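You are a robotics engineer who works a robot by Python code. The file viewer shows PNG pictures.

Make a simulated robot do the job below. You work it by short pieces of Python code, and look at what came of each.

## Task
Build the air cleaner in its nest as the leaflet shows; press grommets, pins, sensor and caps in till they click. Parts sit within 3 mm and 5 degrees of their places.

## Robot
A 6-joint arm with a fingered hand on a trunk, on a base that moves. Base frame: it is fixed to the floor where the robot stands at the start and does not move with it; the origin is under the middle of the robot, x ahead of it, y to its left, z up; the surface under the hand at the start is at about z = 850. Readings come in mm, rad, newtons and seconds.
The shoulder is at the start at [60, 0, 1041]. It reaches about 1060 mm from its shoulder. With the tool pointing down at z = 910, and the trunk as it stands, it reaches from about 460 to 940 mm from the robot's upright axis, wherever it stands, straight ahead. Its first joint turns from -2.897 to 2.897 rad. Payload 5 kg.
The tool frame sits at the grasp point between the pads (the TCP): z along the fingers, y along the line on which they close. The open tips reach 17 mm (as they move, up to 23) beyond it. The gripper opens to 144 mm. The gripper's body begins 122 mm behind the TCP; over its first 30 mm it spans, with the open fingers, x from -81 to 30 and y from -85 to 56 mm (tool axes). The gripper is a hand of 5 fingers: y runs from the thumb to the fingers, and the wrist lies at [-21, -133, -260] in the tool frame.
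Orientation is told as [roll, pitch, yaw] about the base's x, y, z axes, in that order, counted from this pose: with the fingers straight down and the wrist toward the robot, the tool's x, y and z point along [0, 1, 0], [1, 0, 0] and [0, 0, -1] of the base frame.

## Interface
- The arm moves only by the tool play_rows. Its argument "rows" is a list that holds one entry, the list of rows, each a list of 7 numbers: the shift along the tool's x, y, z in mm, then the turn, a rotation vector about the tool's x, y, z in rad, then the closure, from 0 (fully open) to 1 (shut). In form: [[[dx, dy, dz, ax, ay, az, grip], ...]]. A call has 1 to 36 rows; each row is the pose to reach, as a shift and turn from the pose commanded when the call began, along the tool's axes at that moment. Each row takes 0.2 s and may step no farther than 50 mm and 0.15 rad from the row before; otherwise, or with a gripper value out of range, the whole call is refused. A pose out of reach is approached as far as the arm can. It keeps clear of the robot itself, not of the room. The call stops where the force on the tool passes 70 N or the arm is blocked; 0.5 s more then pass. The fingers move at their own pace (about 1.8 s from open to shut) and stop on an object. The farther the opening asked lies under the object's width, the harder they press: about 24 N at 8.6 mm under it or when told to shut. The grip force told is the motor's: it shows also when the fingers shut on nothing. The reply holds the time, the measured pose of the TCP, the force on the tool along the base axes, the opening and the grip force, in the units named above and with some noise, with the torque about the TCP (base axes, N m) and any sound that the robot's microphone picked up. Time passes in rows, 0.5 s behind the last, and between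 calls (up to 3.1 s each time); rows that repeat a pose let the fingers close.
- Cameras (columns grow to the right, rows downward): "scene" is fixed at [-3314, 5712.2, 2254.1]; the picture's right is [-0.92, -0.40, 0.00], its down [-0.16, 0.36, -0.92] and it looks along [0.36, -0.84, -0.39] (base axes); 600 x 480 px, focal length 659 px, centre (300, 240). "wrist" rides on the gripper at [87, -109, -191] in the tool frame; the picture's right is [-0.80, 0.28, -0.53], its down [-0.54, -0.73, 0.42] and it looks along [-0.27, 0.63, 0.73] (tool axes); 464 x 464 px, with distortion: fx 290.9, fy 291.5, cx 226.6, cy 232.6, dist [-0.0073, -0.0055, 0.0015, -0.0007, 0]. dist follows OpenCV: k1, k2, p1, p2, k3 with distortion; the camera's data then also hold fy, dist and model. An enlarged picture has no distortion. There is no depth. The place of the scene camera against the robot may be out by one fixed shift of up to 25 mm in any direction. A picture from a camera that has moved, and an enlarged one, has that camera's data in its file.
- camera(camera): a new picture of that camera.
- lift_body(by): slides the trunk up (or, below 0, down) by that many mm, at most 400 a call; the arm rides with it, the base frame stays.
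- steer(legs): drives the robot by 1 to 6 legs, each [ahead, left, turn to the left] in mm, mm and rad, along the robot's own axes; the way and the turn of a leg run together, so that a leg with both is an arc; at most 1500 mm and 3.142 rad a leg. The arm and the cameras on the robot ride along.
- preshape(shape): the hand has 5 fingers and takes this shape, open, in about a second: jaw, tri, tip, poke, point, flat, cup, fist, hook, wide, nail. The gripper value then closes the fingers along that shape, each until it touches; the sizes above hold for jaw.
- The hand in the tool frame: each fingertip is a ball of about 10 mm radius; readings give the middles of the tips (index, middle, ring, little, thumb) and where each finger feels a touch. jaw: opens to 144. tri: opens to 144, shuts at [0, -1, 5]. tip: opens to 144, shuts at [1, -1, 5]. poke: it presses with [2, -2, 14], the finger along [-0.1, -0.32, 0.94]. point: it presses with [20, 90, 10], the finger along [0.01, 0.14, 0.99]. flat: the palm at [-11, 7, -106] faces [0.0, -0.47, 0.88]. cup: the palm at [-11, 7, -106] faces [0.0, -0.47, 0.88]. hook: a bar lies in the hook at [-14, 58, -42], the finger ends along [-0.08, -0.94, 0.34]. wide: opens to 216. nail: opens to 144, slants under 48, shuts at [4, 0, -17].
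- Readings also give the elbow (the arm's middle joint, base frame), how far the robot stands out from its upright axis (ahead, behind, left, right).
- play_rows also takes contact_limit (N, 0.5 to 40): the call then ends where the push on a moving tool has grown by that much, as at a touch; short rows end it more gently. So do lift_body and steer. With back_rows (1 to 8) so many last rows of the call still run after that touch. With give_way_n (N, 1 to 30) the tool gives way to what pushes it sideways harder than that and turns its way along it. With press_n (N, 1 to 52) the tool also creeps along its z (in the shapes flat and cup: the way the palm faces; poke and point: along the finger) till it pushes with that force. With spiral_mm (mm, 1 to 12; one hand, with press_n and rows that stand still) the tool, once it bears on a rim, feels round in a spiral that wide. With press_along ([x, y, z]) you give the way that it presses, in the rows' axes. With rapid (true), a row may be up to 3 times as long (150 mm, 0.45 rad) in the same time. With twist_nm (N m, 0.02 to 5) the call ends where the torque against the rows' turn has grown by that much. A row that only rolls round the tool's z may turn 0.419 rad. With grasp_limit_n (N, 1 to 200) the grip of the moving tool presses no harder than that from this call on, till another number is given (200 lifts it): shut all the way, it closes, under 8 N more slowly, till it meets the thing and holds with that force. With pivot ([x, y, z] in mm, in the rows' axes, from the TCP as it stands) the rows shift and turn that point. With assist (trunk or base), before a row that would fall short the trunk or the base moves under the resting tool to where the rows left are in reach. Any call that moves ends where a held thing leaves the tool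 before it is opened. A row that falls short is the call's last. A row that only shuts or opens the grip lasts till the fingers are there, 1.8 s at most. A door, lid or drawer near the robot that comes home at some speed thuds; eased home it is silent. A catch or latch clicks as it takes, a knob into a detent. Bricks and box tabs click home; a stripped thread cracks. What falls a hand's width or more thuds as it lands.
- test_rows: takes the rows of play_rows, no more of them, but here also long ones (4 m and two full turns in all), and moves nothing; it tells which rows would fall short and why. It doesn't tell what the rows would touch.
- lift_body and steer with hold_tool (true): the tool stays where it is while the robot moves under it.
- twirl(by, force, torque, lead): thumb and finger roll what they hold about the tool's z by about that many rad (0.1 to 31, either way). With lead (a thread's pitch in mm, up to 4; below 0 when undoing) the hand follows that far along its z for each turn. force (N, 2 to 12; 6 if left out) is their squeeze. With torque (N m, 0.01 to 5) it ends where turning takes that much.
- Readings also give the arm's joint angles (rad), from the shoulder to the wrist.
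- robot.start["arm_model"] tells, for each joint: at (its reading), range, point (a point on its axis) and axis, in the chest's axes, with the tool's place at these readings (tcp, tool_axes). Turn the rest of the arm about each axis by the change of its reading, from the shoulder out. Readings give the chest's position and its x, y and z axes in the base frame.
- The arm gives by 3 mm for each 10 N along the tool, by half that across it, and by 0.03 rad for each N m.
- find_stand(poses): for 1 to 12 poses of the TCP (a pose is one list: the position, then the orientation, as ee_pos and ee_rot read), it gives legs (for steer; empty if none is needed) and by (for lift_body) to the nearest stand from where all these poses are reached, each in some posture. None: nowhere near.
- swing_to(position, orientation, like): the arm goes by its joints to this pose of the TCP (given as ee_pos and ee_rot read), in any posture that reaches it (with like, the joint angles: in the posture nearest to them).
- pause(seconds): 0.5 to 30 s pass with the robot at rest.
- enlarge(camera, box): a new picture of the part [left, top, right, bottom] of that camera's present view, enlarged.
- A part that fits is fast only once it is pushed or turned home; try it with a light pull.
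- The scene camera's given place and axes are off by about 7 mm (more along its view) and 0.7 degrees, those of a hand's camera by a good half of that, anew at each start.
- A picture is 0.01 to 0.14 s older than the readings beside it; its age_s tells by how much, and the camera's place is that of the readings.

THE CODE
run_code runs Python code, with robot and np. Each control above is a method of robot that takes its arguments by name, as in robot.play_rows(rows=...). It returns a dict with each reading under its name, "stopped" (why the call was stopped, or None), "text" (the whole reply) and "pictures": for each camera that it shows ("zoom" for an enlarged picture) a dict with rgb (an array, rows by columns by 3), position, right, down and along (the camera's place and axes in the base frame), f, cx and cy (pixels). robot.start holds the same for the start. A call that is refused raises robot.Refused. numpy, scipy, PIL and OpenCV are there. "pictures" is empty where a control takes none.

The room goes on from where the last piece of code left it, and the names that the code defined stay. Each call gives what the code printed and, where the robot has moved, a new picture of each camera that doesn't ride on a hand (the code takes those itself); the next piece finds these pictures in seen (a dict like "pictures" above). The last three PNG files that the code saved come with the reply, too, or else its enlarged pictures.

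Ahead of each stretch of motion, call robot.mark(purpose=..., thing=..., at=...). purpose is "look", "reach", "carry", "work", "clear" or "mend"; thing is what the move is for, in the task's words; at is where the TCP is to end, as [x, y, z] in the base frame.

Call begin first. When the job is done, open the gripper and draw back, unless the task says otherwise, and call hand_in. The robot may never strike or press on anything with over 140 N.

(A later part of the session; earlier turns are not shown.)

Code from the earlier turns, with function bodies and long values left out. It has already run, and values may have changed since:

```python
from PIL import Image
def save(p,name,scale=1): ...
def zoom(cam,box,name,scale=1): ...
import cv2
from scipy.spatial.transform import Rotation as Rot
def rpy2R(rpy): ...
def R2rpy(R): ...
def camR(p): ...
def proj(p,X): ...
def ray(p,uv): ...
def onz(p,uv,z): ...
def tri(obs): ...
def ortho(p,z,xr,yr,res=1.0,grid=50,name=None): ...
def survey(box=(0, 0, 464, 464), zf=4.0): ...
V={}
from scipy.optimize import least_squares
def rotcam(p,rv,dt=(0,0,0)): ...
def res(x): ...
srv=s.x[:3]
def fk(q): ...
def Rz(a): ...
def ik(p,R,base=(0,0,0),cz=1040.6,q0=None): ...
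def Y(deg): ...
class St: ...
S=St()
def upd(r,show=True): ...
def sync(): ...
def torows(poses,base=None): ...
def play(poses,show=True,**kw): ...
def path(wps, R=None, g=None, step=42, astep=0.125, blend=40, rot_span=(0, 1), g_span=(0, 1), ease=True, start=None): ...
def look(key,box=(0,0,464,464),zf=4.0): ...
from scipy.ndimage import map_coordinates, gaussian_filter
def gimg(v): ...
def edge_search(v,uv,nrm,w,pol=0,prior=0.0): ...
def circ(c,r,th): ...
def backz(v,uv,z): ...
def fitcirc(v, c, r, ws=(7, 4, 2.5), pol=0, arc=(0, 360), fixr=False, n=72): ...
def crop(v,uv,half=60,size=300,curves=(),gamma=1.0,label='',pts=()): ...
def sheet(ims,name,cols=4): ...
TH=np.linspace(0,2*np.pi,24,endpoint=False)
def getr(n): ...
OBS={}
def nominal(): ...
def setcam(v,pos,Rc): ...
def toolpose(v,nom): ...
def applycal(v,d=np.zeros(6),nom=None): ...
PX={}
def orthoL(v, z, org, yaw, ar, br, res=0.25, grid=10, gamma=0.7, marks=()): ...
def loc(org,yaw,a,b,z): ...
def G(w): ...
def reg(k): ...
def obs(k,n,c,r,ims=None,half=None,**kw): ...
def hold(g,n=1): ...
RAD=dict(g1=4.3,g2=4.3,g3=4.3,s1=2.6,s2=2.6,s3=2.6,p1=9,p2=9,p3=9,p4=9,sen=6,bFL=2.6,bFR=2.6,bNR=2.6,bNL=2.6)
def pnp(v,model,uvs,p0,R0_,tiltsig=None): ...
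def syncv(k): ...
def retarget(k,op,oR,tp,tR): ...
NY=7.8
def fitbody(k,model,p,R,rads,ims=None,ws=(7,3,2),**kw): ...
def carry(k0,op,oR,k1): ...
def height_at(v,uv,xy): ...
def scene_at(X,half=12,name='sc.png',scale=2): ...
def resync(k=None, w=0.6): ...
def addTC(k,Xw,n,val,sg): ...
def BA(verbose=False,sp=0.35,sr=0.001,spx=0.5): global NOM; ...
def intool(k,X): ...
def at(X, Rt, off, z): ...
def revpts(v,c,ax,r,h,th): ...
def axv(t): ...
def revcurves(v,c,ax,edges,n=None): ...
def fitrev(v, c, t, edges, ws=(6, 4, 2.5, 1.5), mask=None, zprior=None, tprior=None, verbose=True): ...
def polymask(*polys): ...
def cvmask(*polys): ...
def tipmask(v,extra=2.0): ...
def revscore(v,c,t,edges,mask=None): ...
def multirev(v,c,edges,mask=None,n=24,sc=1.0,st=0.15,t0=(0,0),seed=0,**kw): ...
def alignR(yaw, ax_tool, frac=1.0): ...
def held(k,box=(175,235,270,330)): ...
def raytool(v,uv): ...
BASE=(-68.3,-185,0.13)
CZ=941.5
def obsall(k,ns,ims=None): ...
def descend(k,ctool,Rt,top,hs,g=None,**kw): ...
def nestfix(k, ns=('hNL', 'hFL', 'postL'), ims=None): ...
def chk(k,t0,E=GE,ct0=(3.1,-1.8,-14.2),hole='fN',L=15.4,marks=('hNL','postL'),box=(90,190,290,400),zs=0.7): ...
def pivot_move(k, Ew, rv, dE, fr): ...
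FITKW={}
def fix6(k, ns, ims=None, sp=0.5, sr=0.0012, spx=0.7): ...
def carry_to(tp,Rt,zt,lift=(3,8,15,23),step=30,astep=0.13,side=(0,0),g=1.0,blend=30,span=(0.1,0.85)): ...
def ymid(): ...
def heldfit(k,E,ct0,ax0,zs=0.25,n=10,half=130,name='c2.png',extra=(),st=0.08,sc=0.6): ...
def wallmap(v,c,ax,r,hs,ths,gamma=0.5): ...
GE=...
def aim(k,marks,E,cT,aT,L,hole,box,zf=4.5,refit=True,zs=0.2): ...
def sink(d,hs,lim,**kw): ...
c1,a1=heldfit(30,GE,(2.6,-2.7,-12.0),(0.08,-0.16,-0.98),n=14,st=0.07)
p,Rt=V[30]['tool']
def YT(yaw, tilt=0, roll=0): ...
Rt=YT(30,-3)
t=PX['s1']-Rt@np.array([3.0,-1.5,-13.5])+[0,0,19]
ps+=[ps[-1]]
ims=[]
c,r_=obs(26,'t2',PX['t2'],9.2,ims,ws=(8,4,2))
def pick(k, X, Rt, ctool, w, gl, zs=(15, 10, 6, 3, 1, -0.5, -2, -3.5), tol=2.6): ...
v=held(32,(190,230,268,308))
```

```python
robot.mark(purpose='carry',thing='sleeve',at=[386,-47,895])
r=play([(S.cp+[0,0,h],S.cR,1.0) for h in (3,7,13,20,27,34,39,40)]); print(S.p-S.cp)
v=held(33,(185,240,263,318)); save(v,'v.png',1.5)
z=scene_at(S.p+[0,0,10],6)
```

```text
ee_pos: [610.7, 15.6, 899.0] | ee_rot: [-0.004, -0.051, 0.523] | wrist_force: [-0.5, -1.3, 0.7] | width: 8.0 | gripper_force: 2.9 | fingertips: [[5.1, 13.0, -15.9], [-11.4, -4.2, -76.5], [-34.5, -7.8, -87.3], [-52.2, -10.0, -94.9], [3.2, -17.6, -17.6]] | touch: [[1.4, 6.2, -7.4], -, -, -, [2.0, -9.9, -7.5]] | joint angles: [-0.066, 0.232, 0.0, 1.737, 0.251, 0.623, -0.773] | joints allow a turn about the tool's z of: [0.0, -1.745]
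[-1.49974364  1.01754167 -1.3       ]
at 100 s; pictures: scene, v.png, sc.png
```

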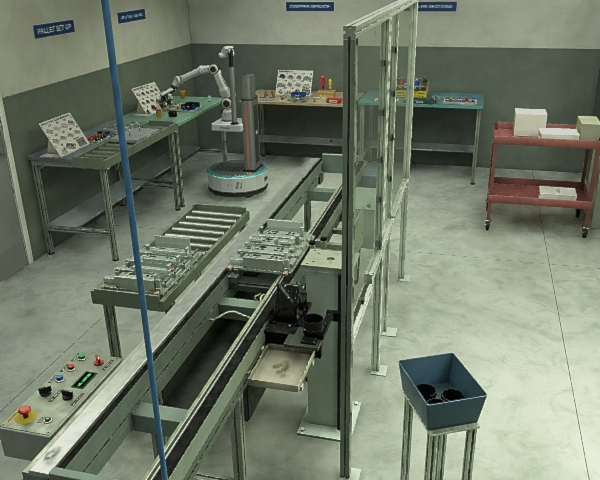

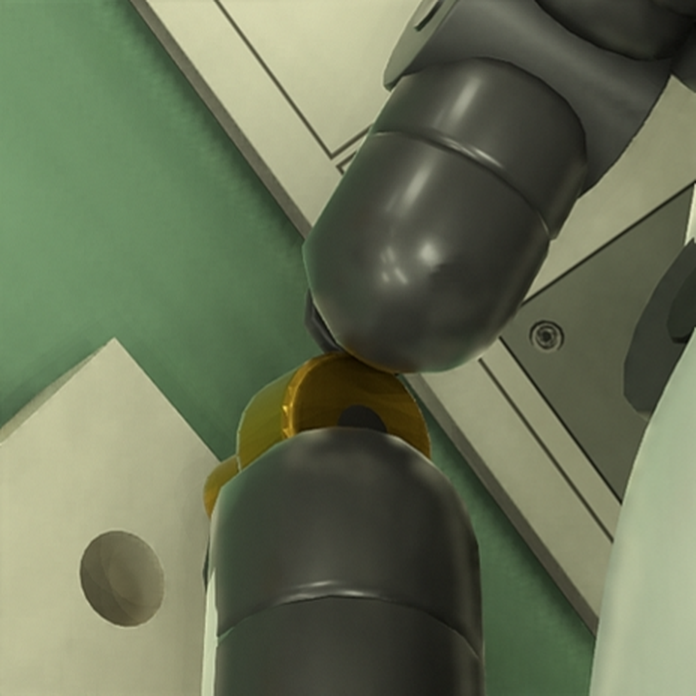

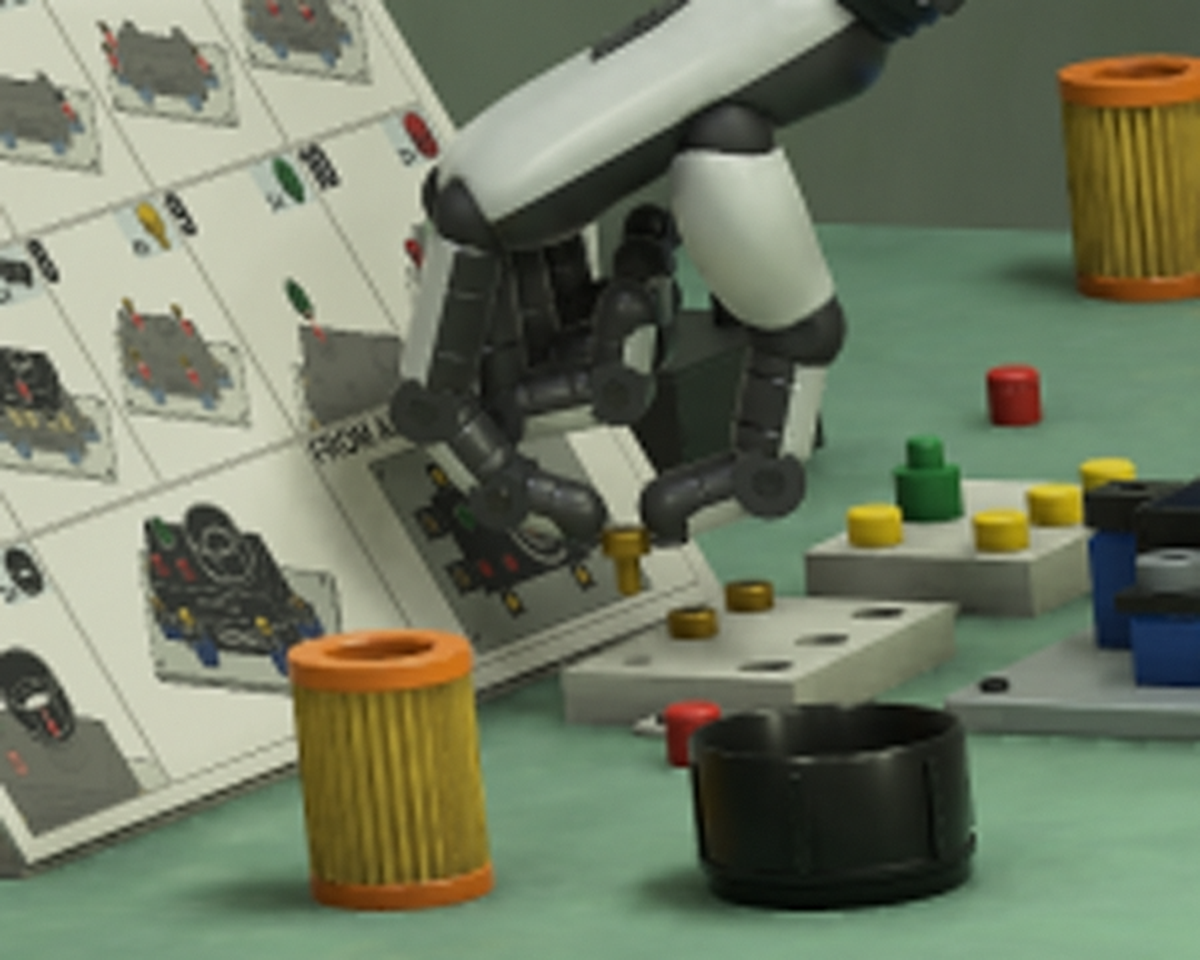

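```python
def edgepts(v,c,ax,e,d=0.0):
    if e[0]=='L':   # outline of a cylinder: ('L',r,h0,h1,side)
        _,r,h0,h1,sd=e[:5]; hs=np.linspace(h0,h1,max(4,int(abs(h1-h0)*2.5)))+d*5*sd
        ax=ax/np.linalg.norm(ax); w=np.array(v['position'])-c; w-=ax*(w@ax); D=np.linalg.norm(w); e1=w/D; e2=np.cross(ax,e1); cs=r/D
        return c+hs[:,None]*ax+r*(cs*e1+sd*np.sqrt(1-cs*cs)*e2)
    n=max(6,int((e[3]-e[2])/4*min(1,max(0.5,e[0]/8))))
    return revpts(v,c,ax,e[0],e[1],np.radians(np.linspace(e[2],e[3],n,endpoint=(e[3]-e[2])<360))+d)
def revcurves(v,c,ax,edges,n=None): return [edgepts(v,c,ax,e) for e in edges]
def fitmulti(views,c,t,ws=(6,4,2.5,1.5),zprior=None,tprior=None,verbose=True,yprior=None):
    # views: list of (view, edges, mask, window scale, weight)
    x=np.r_[c,t].astype(float)
    def pts(vw,x,d=0): return proj(vw[0],np.vstack([edgepts(vw[0],x[:3],axv(x[3:]),e,d) for e in vw[1]]))
    for w in ws:
        D=[]
        for vw in views:
            uv=pts(vw,x); tg=pts(vw,x,0.01)-uv; nr=np.c_[-tg[:,1],tg[:,0]]; nr/=np.linalg.norm(nr,axis=1)[:,None]
            E,M=edge_search(vw[0],uv,nr,w*vw[3],0,0.5); ok=M>2.0
            if vw[2] is not None: ok&=~vw[2](uv)
            D.append((E,nr,ok))
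        def f(y):
            out=[]
            for vw,(E,nr,ok) in zip(views,D):
                e=((pts(vw,y)-E)*nr).sum(1)[ok]*vw[4]; out.append(e/np.sqrt(np.sqrt(1+(e/0.6)**2)))
            if zprior: out.append([(y[2]-zprior[0])/zprior[1]*1.5])
            if tprior: out.append((y[3:]-tprior[0])/tprior[1]*1.5)
            return np.concatenate(out)
        x=least_squares(f,x,x_scale=[1,1,1,.05,.05]).x
    if verbose:
        print('fit',x[:3].round(2),'tilt deg',np.degrees(np.arctan(x[3:])).round(1))
        for vw,(E,nr,ok) in zip(views,D):
            res=((pts(vw,x)-E)*nr).sum(1); idx=np.concatenate([[i]*len(edgepts(vw[0],x[:3],axv(x[3:]),e)) for i,e in enumerate(vw[1])])
            print('   res',[round(float(np.median(res[ok&(idx==i)])),1) if (ok&(idx==i)).any() else None for i in range(len(vw[1]))],'med',np.median(np.abs(res[ok])).round(2),int(ok.sum()))
    return x[:3],x[3:]
def fitrev(v,c,t,edges,ws=(6,4,2.5,1.5),mask=None,**kw): return fitmulti([(v,edges,mask,1,1)],c,t,ws,**kw)
def revscore(v,c,t,edges,mask=None):
    G_=gimg(v); uv=proj(v,np.vstack([edgepts(v,c,axv(t),e) for e in edges])); tg=proj(v,np.vstack([edgepts(v,c,axv(t),e,0.01) for e in edges]))-uv
    nr=np.c_[-tg[:,1],tg[:,0]]; nr/=np.linalg.norm(nr,axis=1)[:,None]; a=uv+nr-0.5; b=uv-nr-0.5
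    d=np.linalg.norm([map_coordinates(G_[...,k],[a[:,1],a[:,0]],order=1,mode='nearest')-map_coordinates(G_[...,k],[b[:,1],b[:,0]],order=1,mode='nearest') for k in range(3)],axis=0)
    if mask is not None: d=d[~mask(uv)]
    return float(np.sqrt(d).mean())
ims=[]
SE=[(2.68,1.1,0,360),(7.5,-0.6,100,260),(6.9,0,-80,80),(7.5,-6.6,-80,80),('L',7.5,-1,-6,1),('L',7.5,-1,-6,-1)]
for k,n in ((14,'s2'),(26,'s1'),(7,'s1'),(6,'s2')):
    v=V[k]; c=PX[n]-[0,0,1.1]; c,t=fitrev(v,c,[0,0],SE,ws=(3,2,1.5),tprior=(0,0.002),zprior=(c[2],0.1))
    ims.append(crop(v,proj(v,c-[0,0,2])[0],55*260/np.linalg.norm(c-v['position']),400,revcurves(v,c,axv(t),SE),0.7))
print(PX['s2'])
sheet(ims,'c.png',2)
```

```text
fit [614.69 -25.7  873.23] tilt deg [0. 0.]
   res [0.0, -1.2, 0.2, -1.3, -0.4, -0.0] med 0.52 177
fit [608.53  16.35 873.19] tilt deg [-0.  0.]
   res [-0.2, -1.4, 0.3, -1.5, -0.3, None] med 0.85 141
fit [608.81  16.11 873.19] tilt deg [-0.  0.]
   res [-0.0, -1.2, 0.3, -1.1, -0.3, -0.2] med 0.69 177
fit [614.71 -25.71 873.22] tilt deg [-0. -0.]
   res [0.0, -1.2, 0.3, -1.0, -0.4, -0.7] med 0.76 177
[614.59641914 -25.60928835 874.31178632]
at 100 s; pictures: c.png
```

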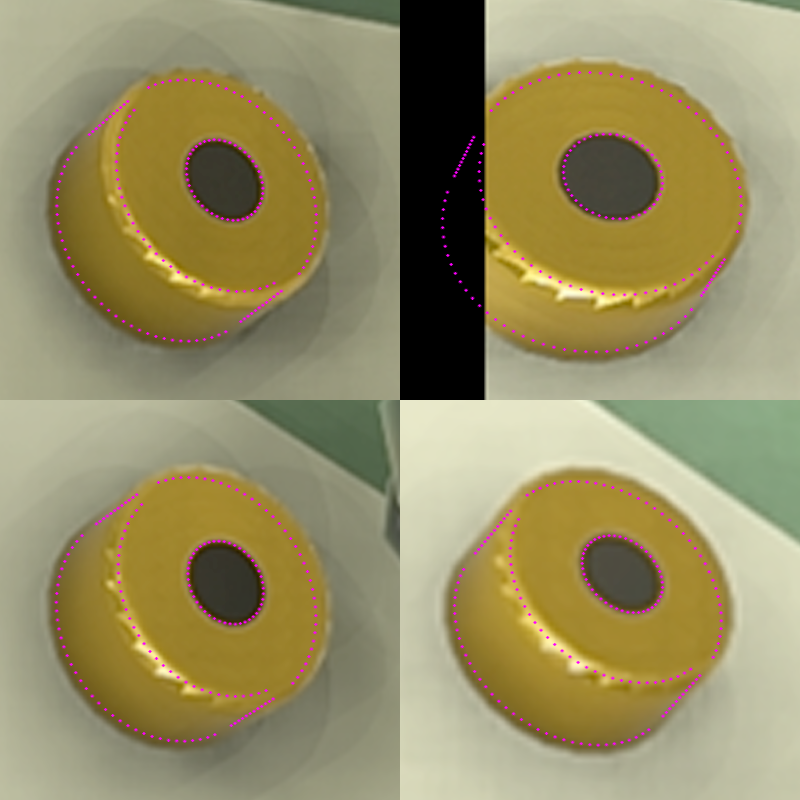

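```python
SE=[(2.68,1.1,0,360),(7.9,-0.6,100,260),(7.9,-6.6,-80,80),('L',7.9,-1,-6,1),('L',7.9,-1,-6,-1)]
v=V[14]; c=PX['s2']-[0,0,1.1]; fitrev(v,c,[0,0],SE,ws=(3,2,1.5),tprior=(0,0.002),zprior=(c[2],0.1))
SC={'rv':np.array(srv),'d':0.0}
SC0=robot.start['pictures']['scene']
def scal(p,x=None):
    x=np.r_[SC['rv'],SC['d']] if x is None else x
    q=rotcam(p['raw0'],x[:3],np.array(SC0['along'])*x[3]); q['raw0']=p['raw0']
    if 'G' in p: q['G']=p['G']
    return q
def side(X,half=8):
    u,v_=proj(rotcam(SC0,SC['rv']),X)[0]
    z=robot.enlarge(camera='scene',box=[int(u-half*1.25),int(v_-half),int(u+half*1.25),int(v_+half)])['pictures']['zoom']
    q=scal({'raw0':z}); q['G']=gaussian_filter(np.sqrt(np.array(z['rgb'],np.float32)+4)*16,(1.5,1.5,0)); return q
def cyl(r,h,top=True,bot=True,sides=(1,-1)):
    return ([(r,0,110,250)] if top else [])+([(r,-h,-70,70)] if bot else [])+[('L',r,-1,-h+1,s) for s in sides]
sv1=side([570,-110,880]); sv2=side([440,-110,890]); print(sv1['f'])
PX['gN']=np.array([383.72,-44.53,899.3]); PX['gR']=np.array([440.35,-260.85,899.6])
objs=[(sv1,PX[n]*[1,1,0]+[0,0,877],cyl(9,11)) for n in ('p1','p2','p3','p4')]+[(sv1,PX[n]-[0,0,1.1],cyl(7.9,7.1)) for n in ('s2','s3')]+[(sv2,PX[n]*[1,1,0]+[0,0,899.6],cyl(12,8.1)) for n in ('gF','gN')]
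def showside(sv,objs,name,k=2):
    im=cv2.resize(np.array(sv['rgb']).astype(np.uint8),None,fx=k,fy=k,interpolation=cv2.INTER_CUBIC); im=(255*(im/255.)**0.7).astype(np.uint8); q=scal(sv)
    for c,a,E in objs:
        for C in revcurves(q,c,a,E):
            for w in proj(q,C)*k-0.5: cv2.circle(im,(int(w[0]*16),int(w[1]*16)),12,(255,0,255),-1,cv2.LINE_AA,4)
    if name: Image.fromarray(im).save(name)
    return im
UP=np.array([0,0,1.])
im=showside(sv1,[(c,UP,E) for s,c,E in objs],'c.png'); im=showside(sv2,[(c,UP,E) for s,c,E in objs],'c2.png')
```

```text
fit [614.64 -25.63 873.23] tilt deg [-0.  0.]
   res [-0.0, -0.7, -0.3, -0.0, 0.3] med 0.25 147
10550.3
at 100 s; pictures: c.png, c2.png
```

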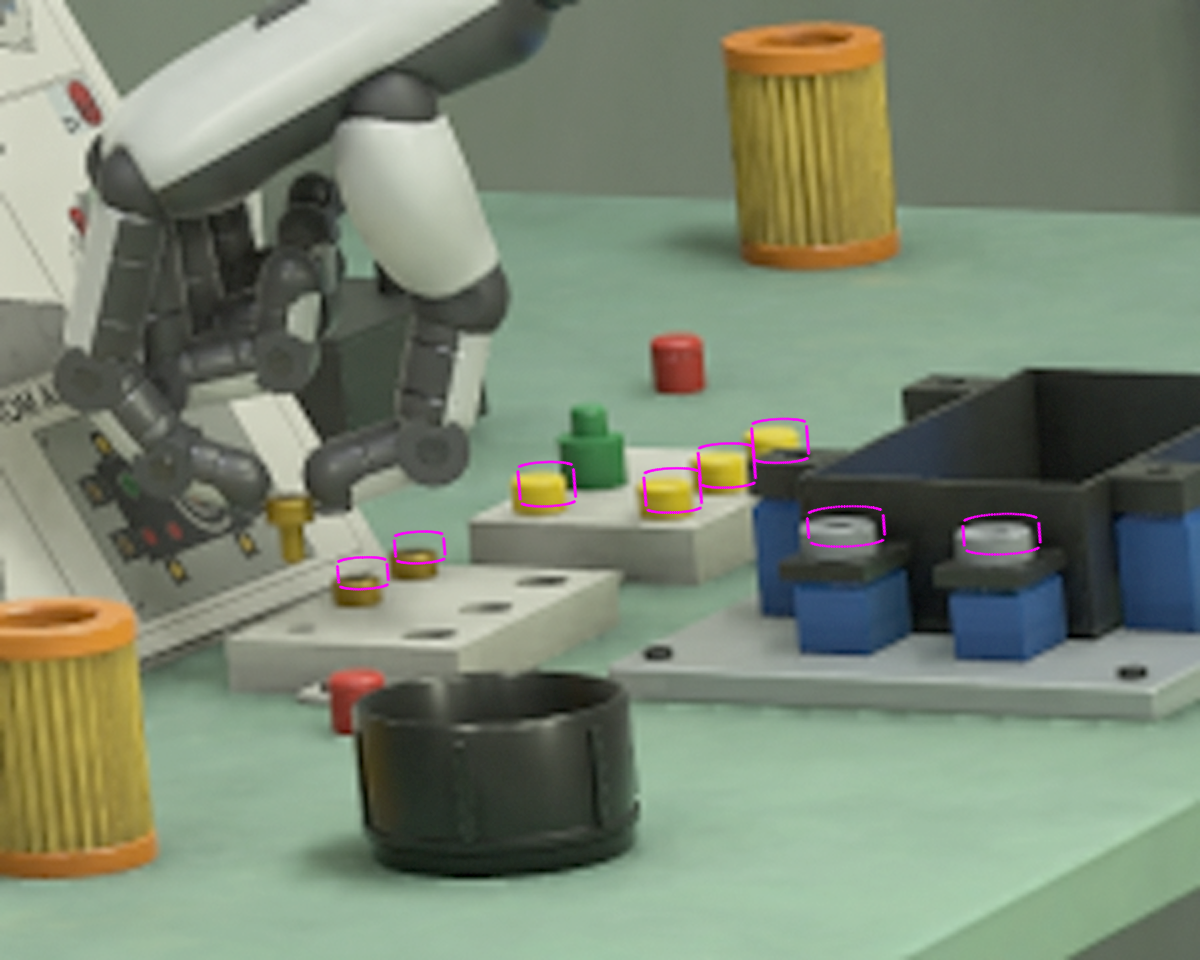

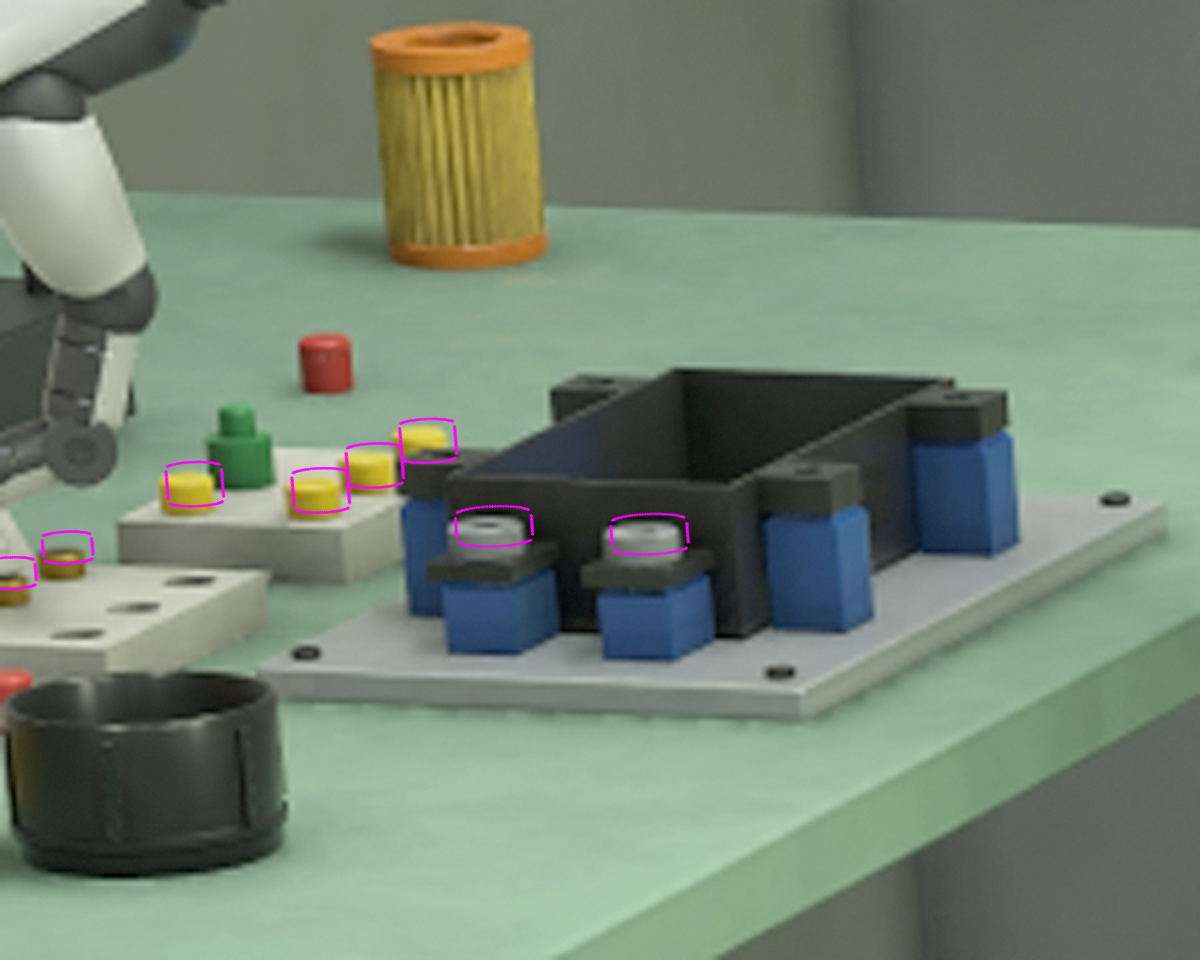

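```python
def blob(sv,uv,rx=11,ry=6):
    g=np.array(sv['rgb'],float).sum(2); x0,y0=uv
    for _ in range(4):
        ys,xs=np.mgrid[int(y0-ry):int(y0+ry)+1,int(x0-rx):int(x0+rx)+1]; w=g[ys,xs]; w=np.clip(np.percentile(w,75)-w,0,None); w=np.clip(w-0.35*w.max(),0,None)
        x0=((xs+.5)*w).sum()/w.sum(); y0=((ys+.5)*w).sum()/w.sum()
    return np.array([x0,y0])
PX['bNL']=PX['bFL']+PX['bNR']-PX['bFR']; PX['t3']=2*PX['t2']-PX['t1']
pts=[(sv1,'bFL',(657,653),-1.3),(sv1,'bNL',(1132,672),-1.3),(sv2,'bNR',(1114,498),-1.3),(sv2,'bFL',(306,653),-1.3),(sv1,'t1',(430,634),0),(sv1,'t2',(487,607),0),(sv1,'t3',(542,580),0)]
U=[blob(s,np.array(uv)/2,16 if n[0]=='t' else 11) for s,n,uv,dz in pts]
def f(x): return np.r_[np.concatenate([proj(scal(s,x),PX[n]+[0,0,dz])[0]-u for (s,n,uv,dz),u in zip(pts,U)]),x[3]/30]
s=least_squares(f,np.r_[SC['rv'],0],x_scale=[1e-4,1e-4,1e-4,10]); print(s.x,s.fun.round(2)); SC['rv']=s.x[:3]; SC['d']=s.x[3]; srv=SC['rv']
SEh=SE+[('L',4,-8,-18,1),('L',4,-8,-18,-1),(4,-18.6,-70,70)]
SEs=[('L',7.9,-1.5,-6,1),('L',7.9,-1.5,-6,-1),('L',4,-9,-17,1),('L',4,-9,-17,-1),(4,-19,-40,40)]
v=V[33]; p,Rt=v['tool']; c0=onz(v,(360/1.5,430/1.5),p[2]+10.5)-[0,0,1.1]
showside(sv1,[(c0,UP,SEs)]+[(c,UP,E) for s,c,E in objs],'c.png')
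Image.fromarray(crop(v,proj(v,c0)[0],130,700,revcurves(v,c0,UP,SEh),0.6)).save('c2.png'); print(intool(33,c0))
```

```text
[ 1.74320518e-03 -1.51434822e-02 -6.84104385e-03 -2.20772142e+01] [ 1.32 -0.69 -0.12 -0.44  0.15  0.56  1.32 -0.69 -0.23  0.02 -1.45  0.22
 -0.98  1.01 -0.74]
[ 3.2  -1.84 -9.52]
at 100 s; pictures: c.png, c2.png
```

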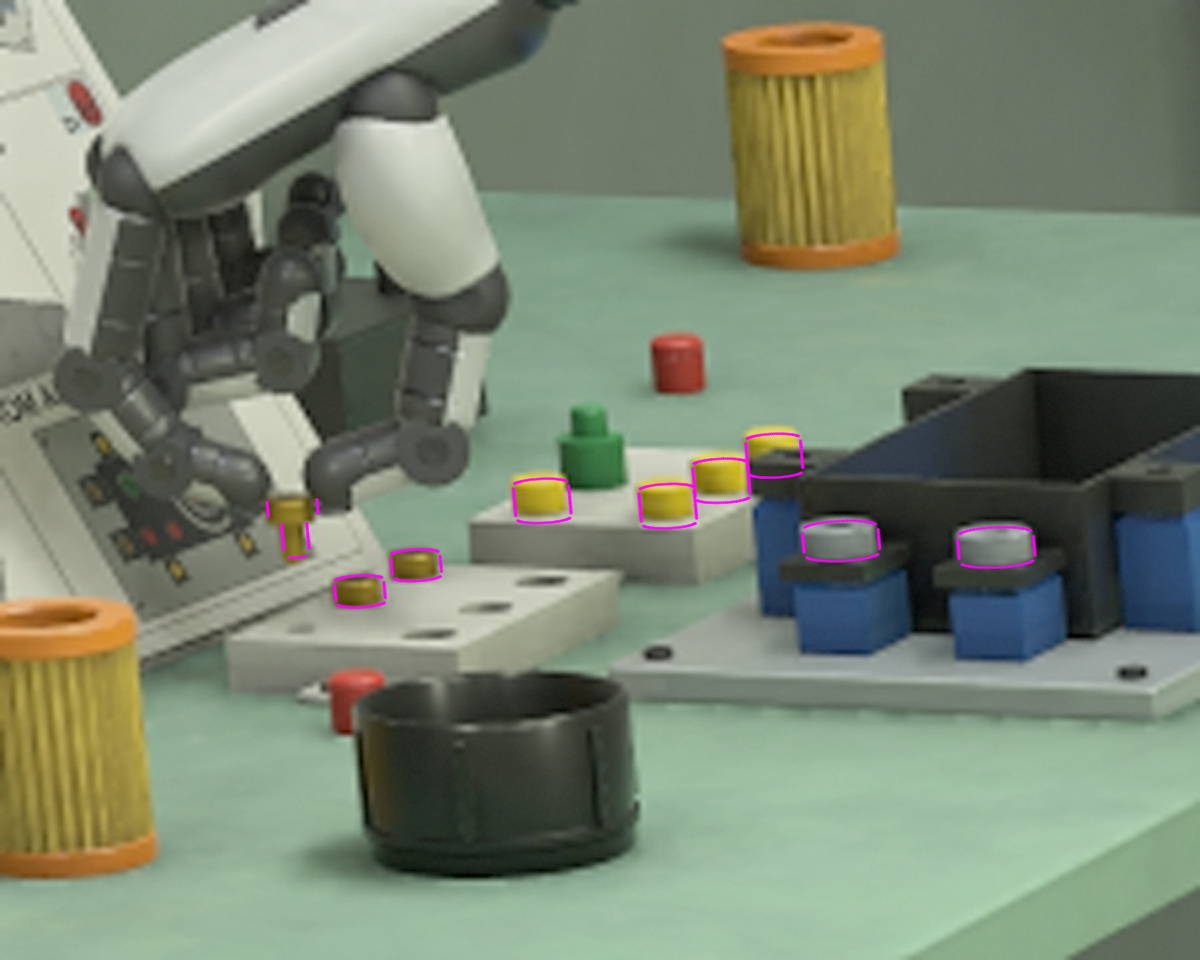

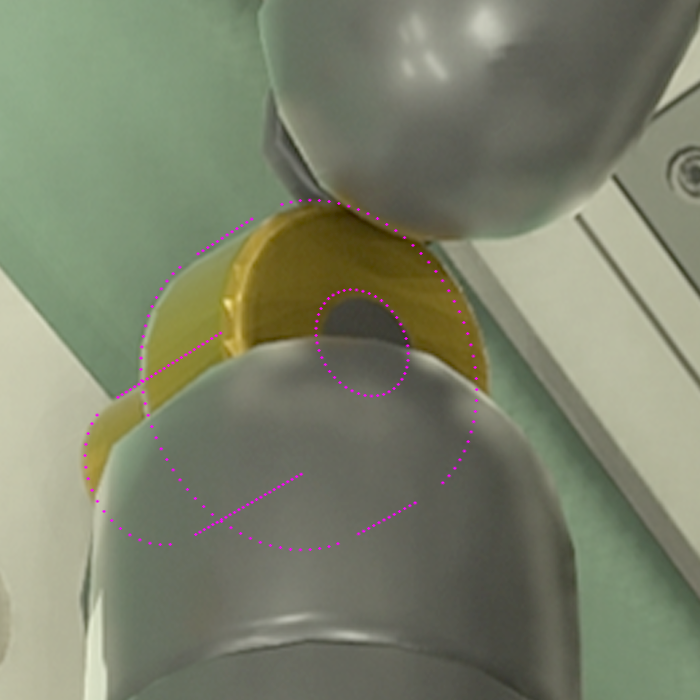

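```python
def fitmulti(views,c,t,ws=(6,4,2.5,1.5),zprior=None,tprior=None,verbose=True,head=None,extra=None):
    x=np.r_[c,t].astype(float)
    def pts(vw,x,d=0): return proj(vw[0],np.vstack([edgepts(vw[0],x[:3],axv(x[3:]),e,d) for e in vw[1]]))
    for w in ws:
        D=[]
        for vw in views:
            uv=pts(vw,x); tg=pts(vw,x,0.01)-uv; nr=np.c_[-tg[:,1],tg[:,0]]; nr/=np.linalg.norm(nr,axis=1)[:,None]
            E,M=edge_search(vw[0],uv,nr,w*vw[3],0,0.5); ok=M>2.0
            if vw[2] is not None: ok&=~vw[2](uv)
            if head:
                sh=np.concatenate([[(e[2] if e[0]=='L' else e[1])<-head[1]-0.2]*len(edgepts(vw[0],x[:3],axv(x[3:]),e)) for e in vw[1]])
                hull=cv2.convexHull(proj(vw[0],np.vstack([revpts(vw[0],x[:3],axv(x[3:]),head[0]+0.4,h,TH) for h in (0,-head[1])])).astype(np.float32))
                ok&=~(sh&cvmask(hull[:,0])(uv))
            D.append((E,nr,ok,uv))
        def f(y):
            out=[]
            for vw,(E,nr,ok,_) in zip(views,D):
                e=((pts(vw,y)-E)*nr).sum(1)[ok]*vw[4]; out.append(e/np.sqrt(np.sqrt(1+(e/0.6)**2)))
            if zprior: out.append([(y[2]-zprior[0])/zprior[1]*1.5])
            if tprior: out.append((y[3:]-tprior[0])/tprior[1]*1.5)
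            if extra: out.append(extra(y))
            return np.concatenate(out)
        x=least_squares(f,x,x_scale=[1,1,1,.05,.05]).x
    fitmulti.used=[pts(vw,x)[d[2]] for vw,d in zip(views,D)]
    if verbose:
        print('fit',x[:3].round(2),'tilt deg',np.degrees(np.arctan(x[3:])).round(1))
        for vw,(E,nr,ok,_) in zip(views,D):
            res=((pts(vw,x)-E)*nr).sum(1); idx=np.concatenate([[i]*len(edgepts(vw[0],x[:3],axv(x[3:]),e)) for i,e in enumerate(vw[1])])
            print('   res',[round(float(np.median(res[ok&(idx==i)])),1) if (ok&(idx==i)).any() else None for i in range(len(vw[1]))],'med',np.median(np.abs(res[ok])).round(2),int(ok.sum()))
    return x[:3],x[3:]
def cropuv(v,uvc,half,size,uvs,gamma=0.6):
    im=crop(v,uvc,half,size,(),gamma); k=size/(2*half)
    for q in (uvs-uvc)*k+size/2-0.5: cv2.circle(im,(int(q[0]*16),int(q[1]*16)),16,(255,0,255),-1,cv2.LINE_AA,4)
    return im
def tipmask(v,extra=2.0):
    p,Rt=v['tool']; T=np.array(v['tips']); out=[]
    for t,d,r in ((T[0],np.array([0,30,-8]),9.3),(T[4],np.array([-1,-33,-8]),10.8)):
        for s in np.linspace(-0.03,1,14):
            X=p+Rt@(t+s*d); out.append((proj(v,X)[0],(r+extra*0.5)*v['f']/np.linalg.norm(X-v['position'])))
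    return lambda uv: np.any([np.linalg.norm(uv-c,axis=1)<r for c,r in out],0)
SEh=SE+[('L',4,-12,-18,1),('L',4,-12,-18,-1),(4,-19,-85,85)]
sv=scal(sv1); v=V[33]
c,t=fitmulti([(v,SEh,tipmask(v,0.3),1,1),(sv,SEs,None,0.7,0.8)],c0+[0,-0.4,0],[0,0],head=(7.9,7))
p,Rt=v['tool']; print(intool(33,c),(Rt.T@axv(t)).round(3),'end',intool(33,c-19*axv(t)))
sheet([cropuv(v,proj(v,c)[0],130,600,fitmulti.used[0]),cropuv(sv,proj(sv,c)[0]+[0,12],35,600,fitmulti.used[1])],'c.png',2)
```

```text
fit [609.37  16.36 907.89] tilt deg [-0.8 -1.4]
   res [0.1, -1.2, -0.1, None, -0.2, None, 0.0, -0.3] med 0.32 91
   res [0.3, 0.1, 0.0, 0.1, -0.2] med 0.08 72
[ 2.24 -1.22 -8.25] [-0.017  0.027 -0.999] end [ 2.57 -1.73 10.74]
at 100 s; pictures: c.png
```

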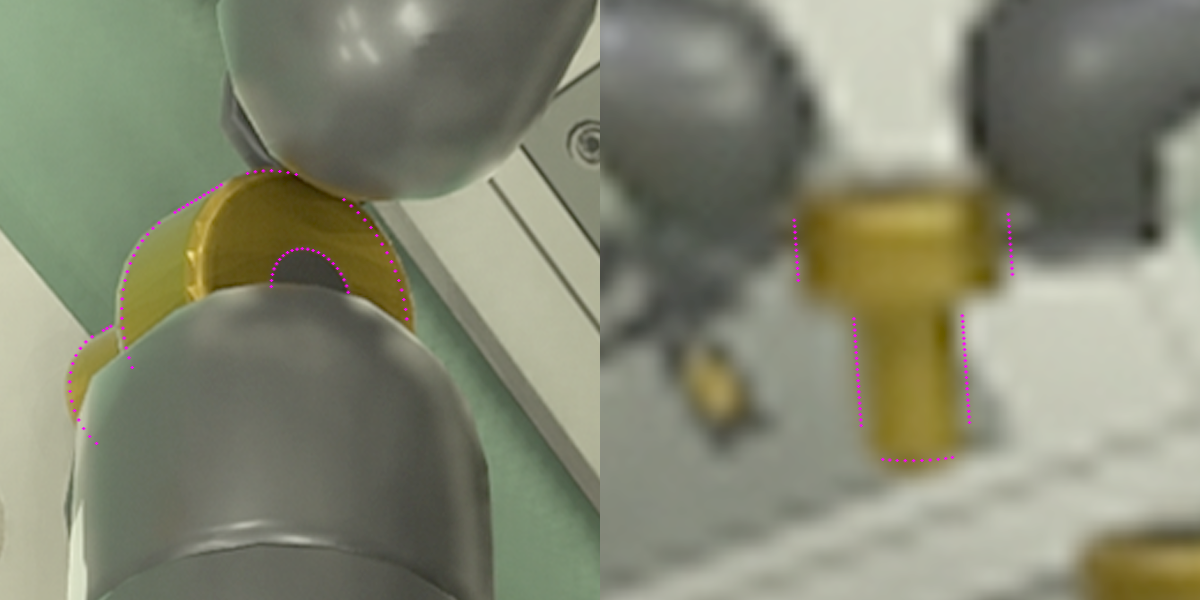

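```python
SE=[(2.68,1.1,0,360),(8.05,-0.6,100,260),(8.05,-6.6,-80,80),('L',8.05,-1,-6,1),('L',8.05,-1,-6,-1)]
SEh=SE+[('L',4,-12,-18,1),('L',4,-12,-18,-1),(4,-19,-85,85)]
cT=np.array([2.6,-1.65,-9.0]); aT=np.array([-0.017,0.027,-1.0]); eT=cT-19*aT
resync(33,0.7)
Rt=alignR(NY+15,aT); tp=PX['gN']+[0,0,14]-Rt@eT
ps=path([S.cp+[-30,-6,45],tp+[10,3,18],tp],R=Rt,step=26,astep=0.08,blend=40,rot_span=(0.05,0.85)); ps+=[ps[-1]]
print(len(ps)); r=play(ps); print(S.p-S.cp)
look(34,box=(90,200,290,464),zf=4.5); reg(34); save(V[34],'v.png',0.9)
```

```text
14
ee_pos: [386.0, -46.6, 922.5] | ee_rot: [-0.01, -0.03, 0.398] | wrist_force: [-0.6, 0.7, 0.0] | width: 0.3 | gripper_force: 2.5 | fingertips: [[5.6, 9.2, -15.7], [-13.3, -6.0, -66.9], [-35.0, -9.7, -79.3], [-50.9, -10.7, -88.2], [2.9, -11.3, -17.9]] | joint angles: [-0.079, -0.463, 0.0, 2.361, 0.03, 0.677, -0.499] | joints allow a turn about the tool's z of: [0.0, 0.0] | stopped in row 14: the held thing left the tool; the commanded pose is now the measured one
[0. 0. 0.]
at 104 s; pictures: scene, v.png
```

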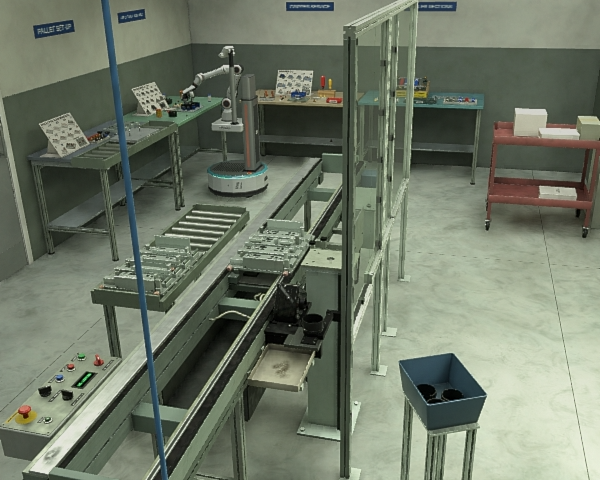

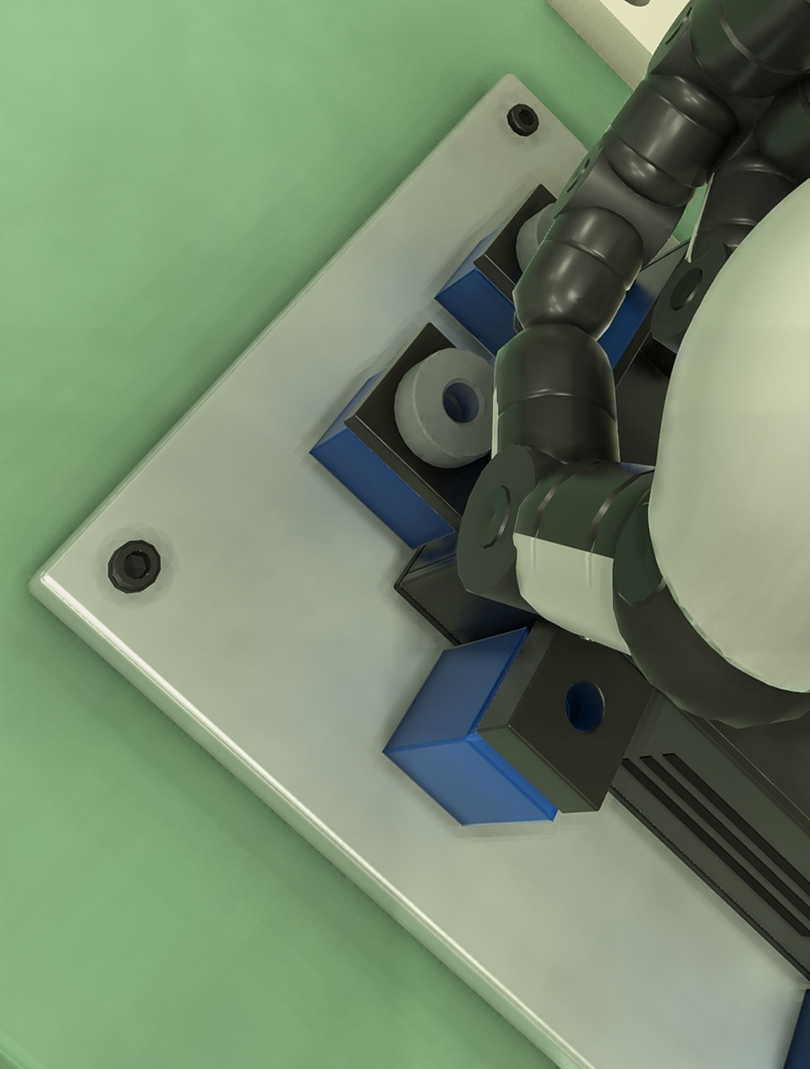

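```python
look(35); reg(35); save(V[35],'v.png',0.7)
sv=side([440,-60,890],10); save(sv,'sc.png',2)
sv=side([300,-100,500],45); save(sv,'sc2.png',2)
```

```text
at 104 s; pictures: v.png, sc.png, sc2.png
```

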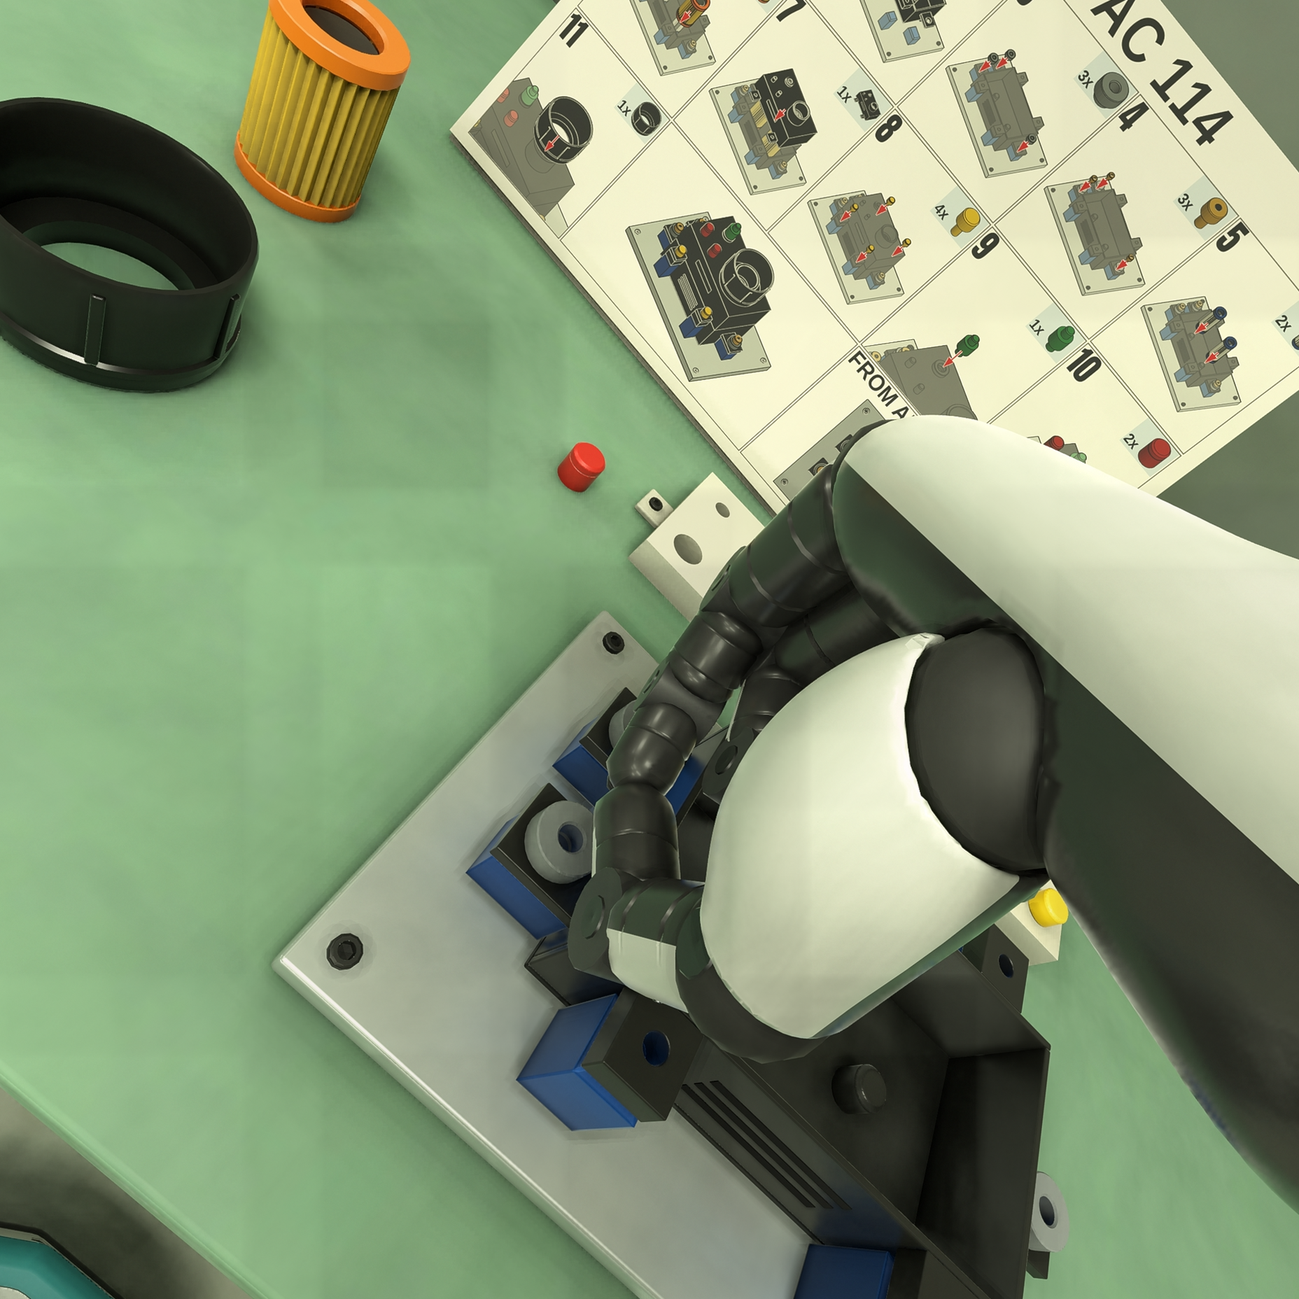

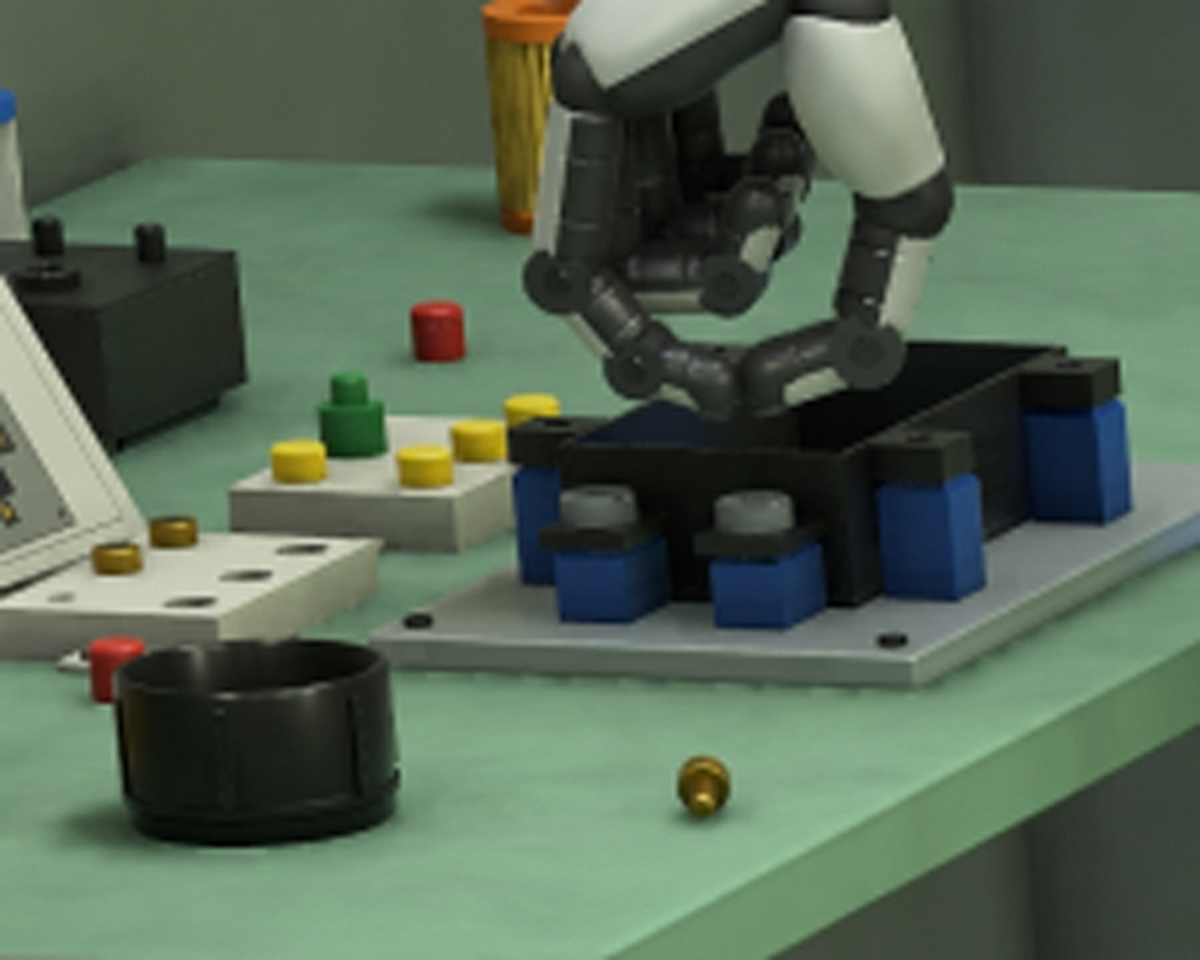

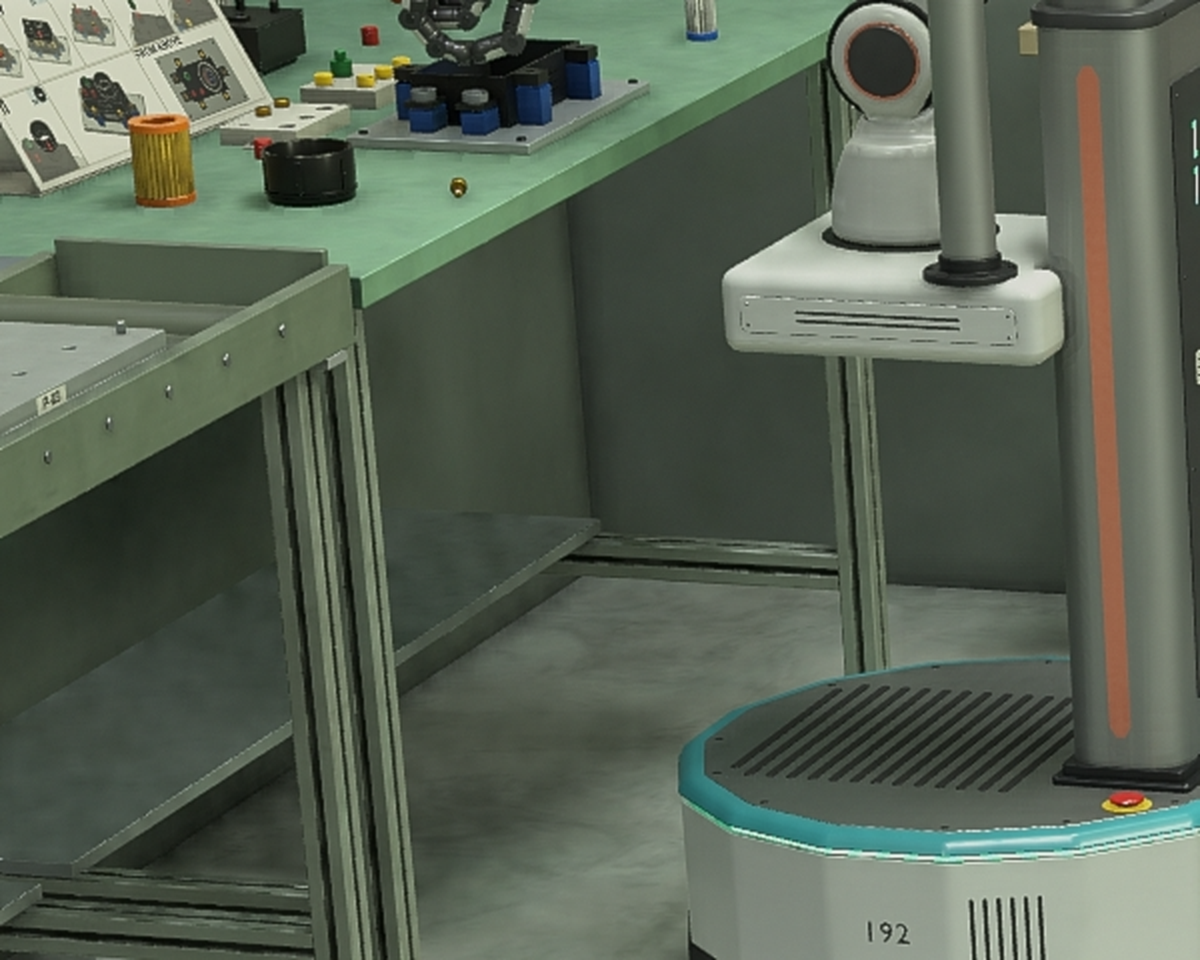

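```python
sv=side([440,-60,890],10); F0=onz(sv,(704/2,784/2),858.7); print('head',F0,'tip',onz(sv,(703/2,803/2),854))
v=V[35]
print('bench edge',onz(v,(0,1072/.7),850),onz(v,(270/.7,1298/.7),850))
RC,rr,e=fitcirc(v,onz(v,(105/.7,195/.7),893),41,ws=(14,8,4,2),arc=(130,400)); print(RC,rr,e)
print('ring by scene',onz(sv,(255/2,667/2),893),onz(sv,(255/2,667/2),896))
ymw=34
Rp=YT(ymw,0,-30); Rq=YT(NY+20,0,42)
q=np.array(S.r['joint angles'])
L=[('up',(360,20,935),YT(28,0,-12)),('hov',F0+[0,0,40],Rp),('pick',F0,Rp),('lift',F0+[0,0,60],Rp),('mid',(340,50,940),YT(30,0,5)),('hov',(383,-45,925),Rq),('put',(383,-45,900),Rq)]
for nm,p,Rr in L:
    q,e1,e2=ik(p,Rr,BASE,CZ,q); print(nm,q.round(2),round(e1,1),round(e2,3),(np.array(p)+Rr@[87,-113,-194]).round())
print(robot.test_rows(rows=[torows([(p,R,.7) for n,p,R in L])])['text'])
```

```text
head [278.91437538 160.80057831 858.7       ] tip [276.48279045 166.0063308  854.        ]
bench edge [251.90853675   5.82957045 850.        ] [263.88347782 -79.00859024 850.        ]
[410.62480159 216.3650712  893.        ] 41.28117506553744 0.07982636841147794
ring by scene [416.22343772 196.76619608 893.        ] [408.03630066 208.88635954 896.        ]
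up [-0.11 -0.41  0.    2.32  0.29  0.81 -0.7 ] 0.0 0.0 [ 239.    6. 1143.]
hov [-0.36 -0.33  0.    2.44  0.8   0.68 -0.81] 0.0 0.0 [ 197.   80. 1110.]
pick [-0.36 -0.26  0.    2.49  0.99  0.61 -1.  ] 0.0 0.0 [ 197.   80. 1070.]
lift [-0.36 -0.36  0.    2.4   0.72  0.72 -0.74] 0.0 0.0 [ 197.   80. 1130.]
mid [-0.48 -0.46  0.    2.31 -0.4   0.77 -0.03] 0.0 0.0 [ 190.   83. 1126.]
hov [-0.68 -0.37  0.    2.42 -1.39  1.04  0.44] 0.0 0.0 [ 192.   74. 1011.]
put [-0.68 -0.34  0.    2.46 -1.44  1.01  0.54] 0.0 0.0 [192.  74. 986.]
every row is in reach
fingertips at the last pose, as now bent (base frame): [[385.0, -29.0, 908.0], [362.0, -17.0, 959.0], [362.0, -27.0, 981.0], [364.0, -32.0, 1000.0], [368.0, -38.0, 911.0]]
at 104 s; pictures: scene, 512_zoom.png
```

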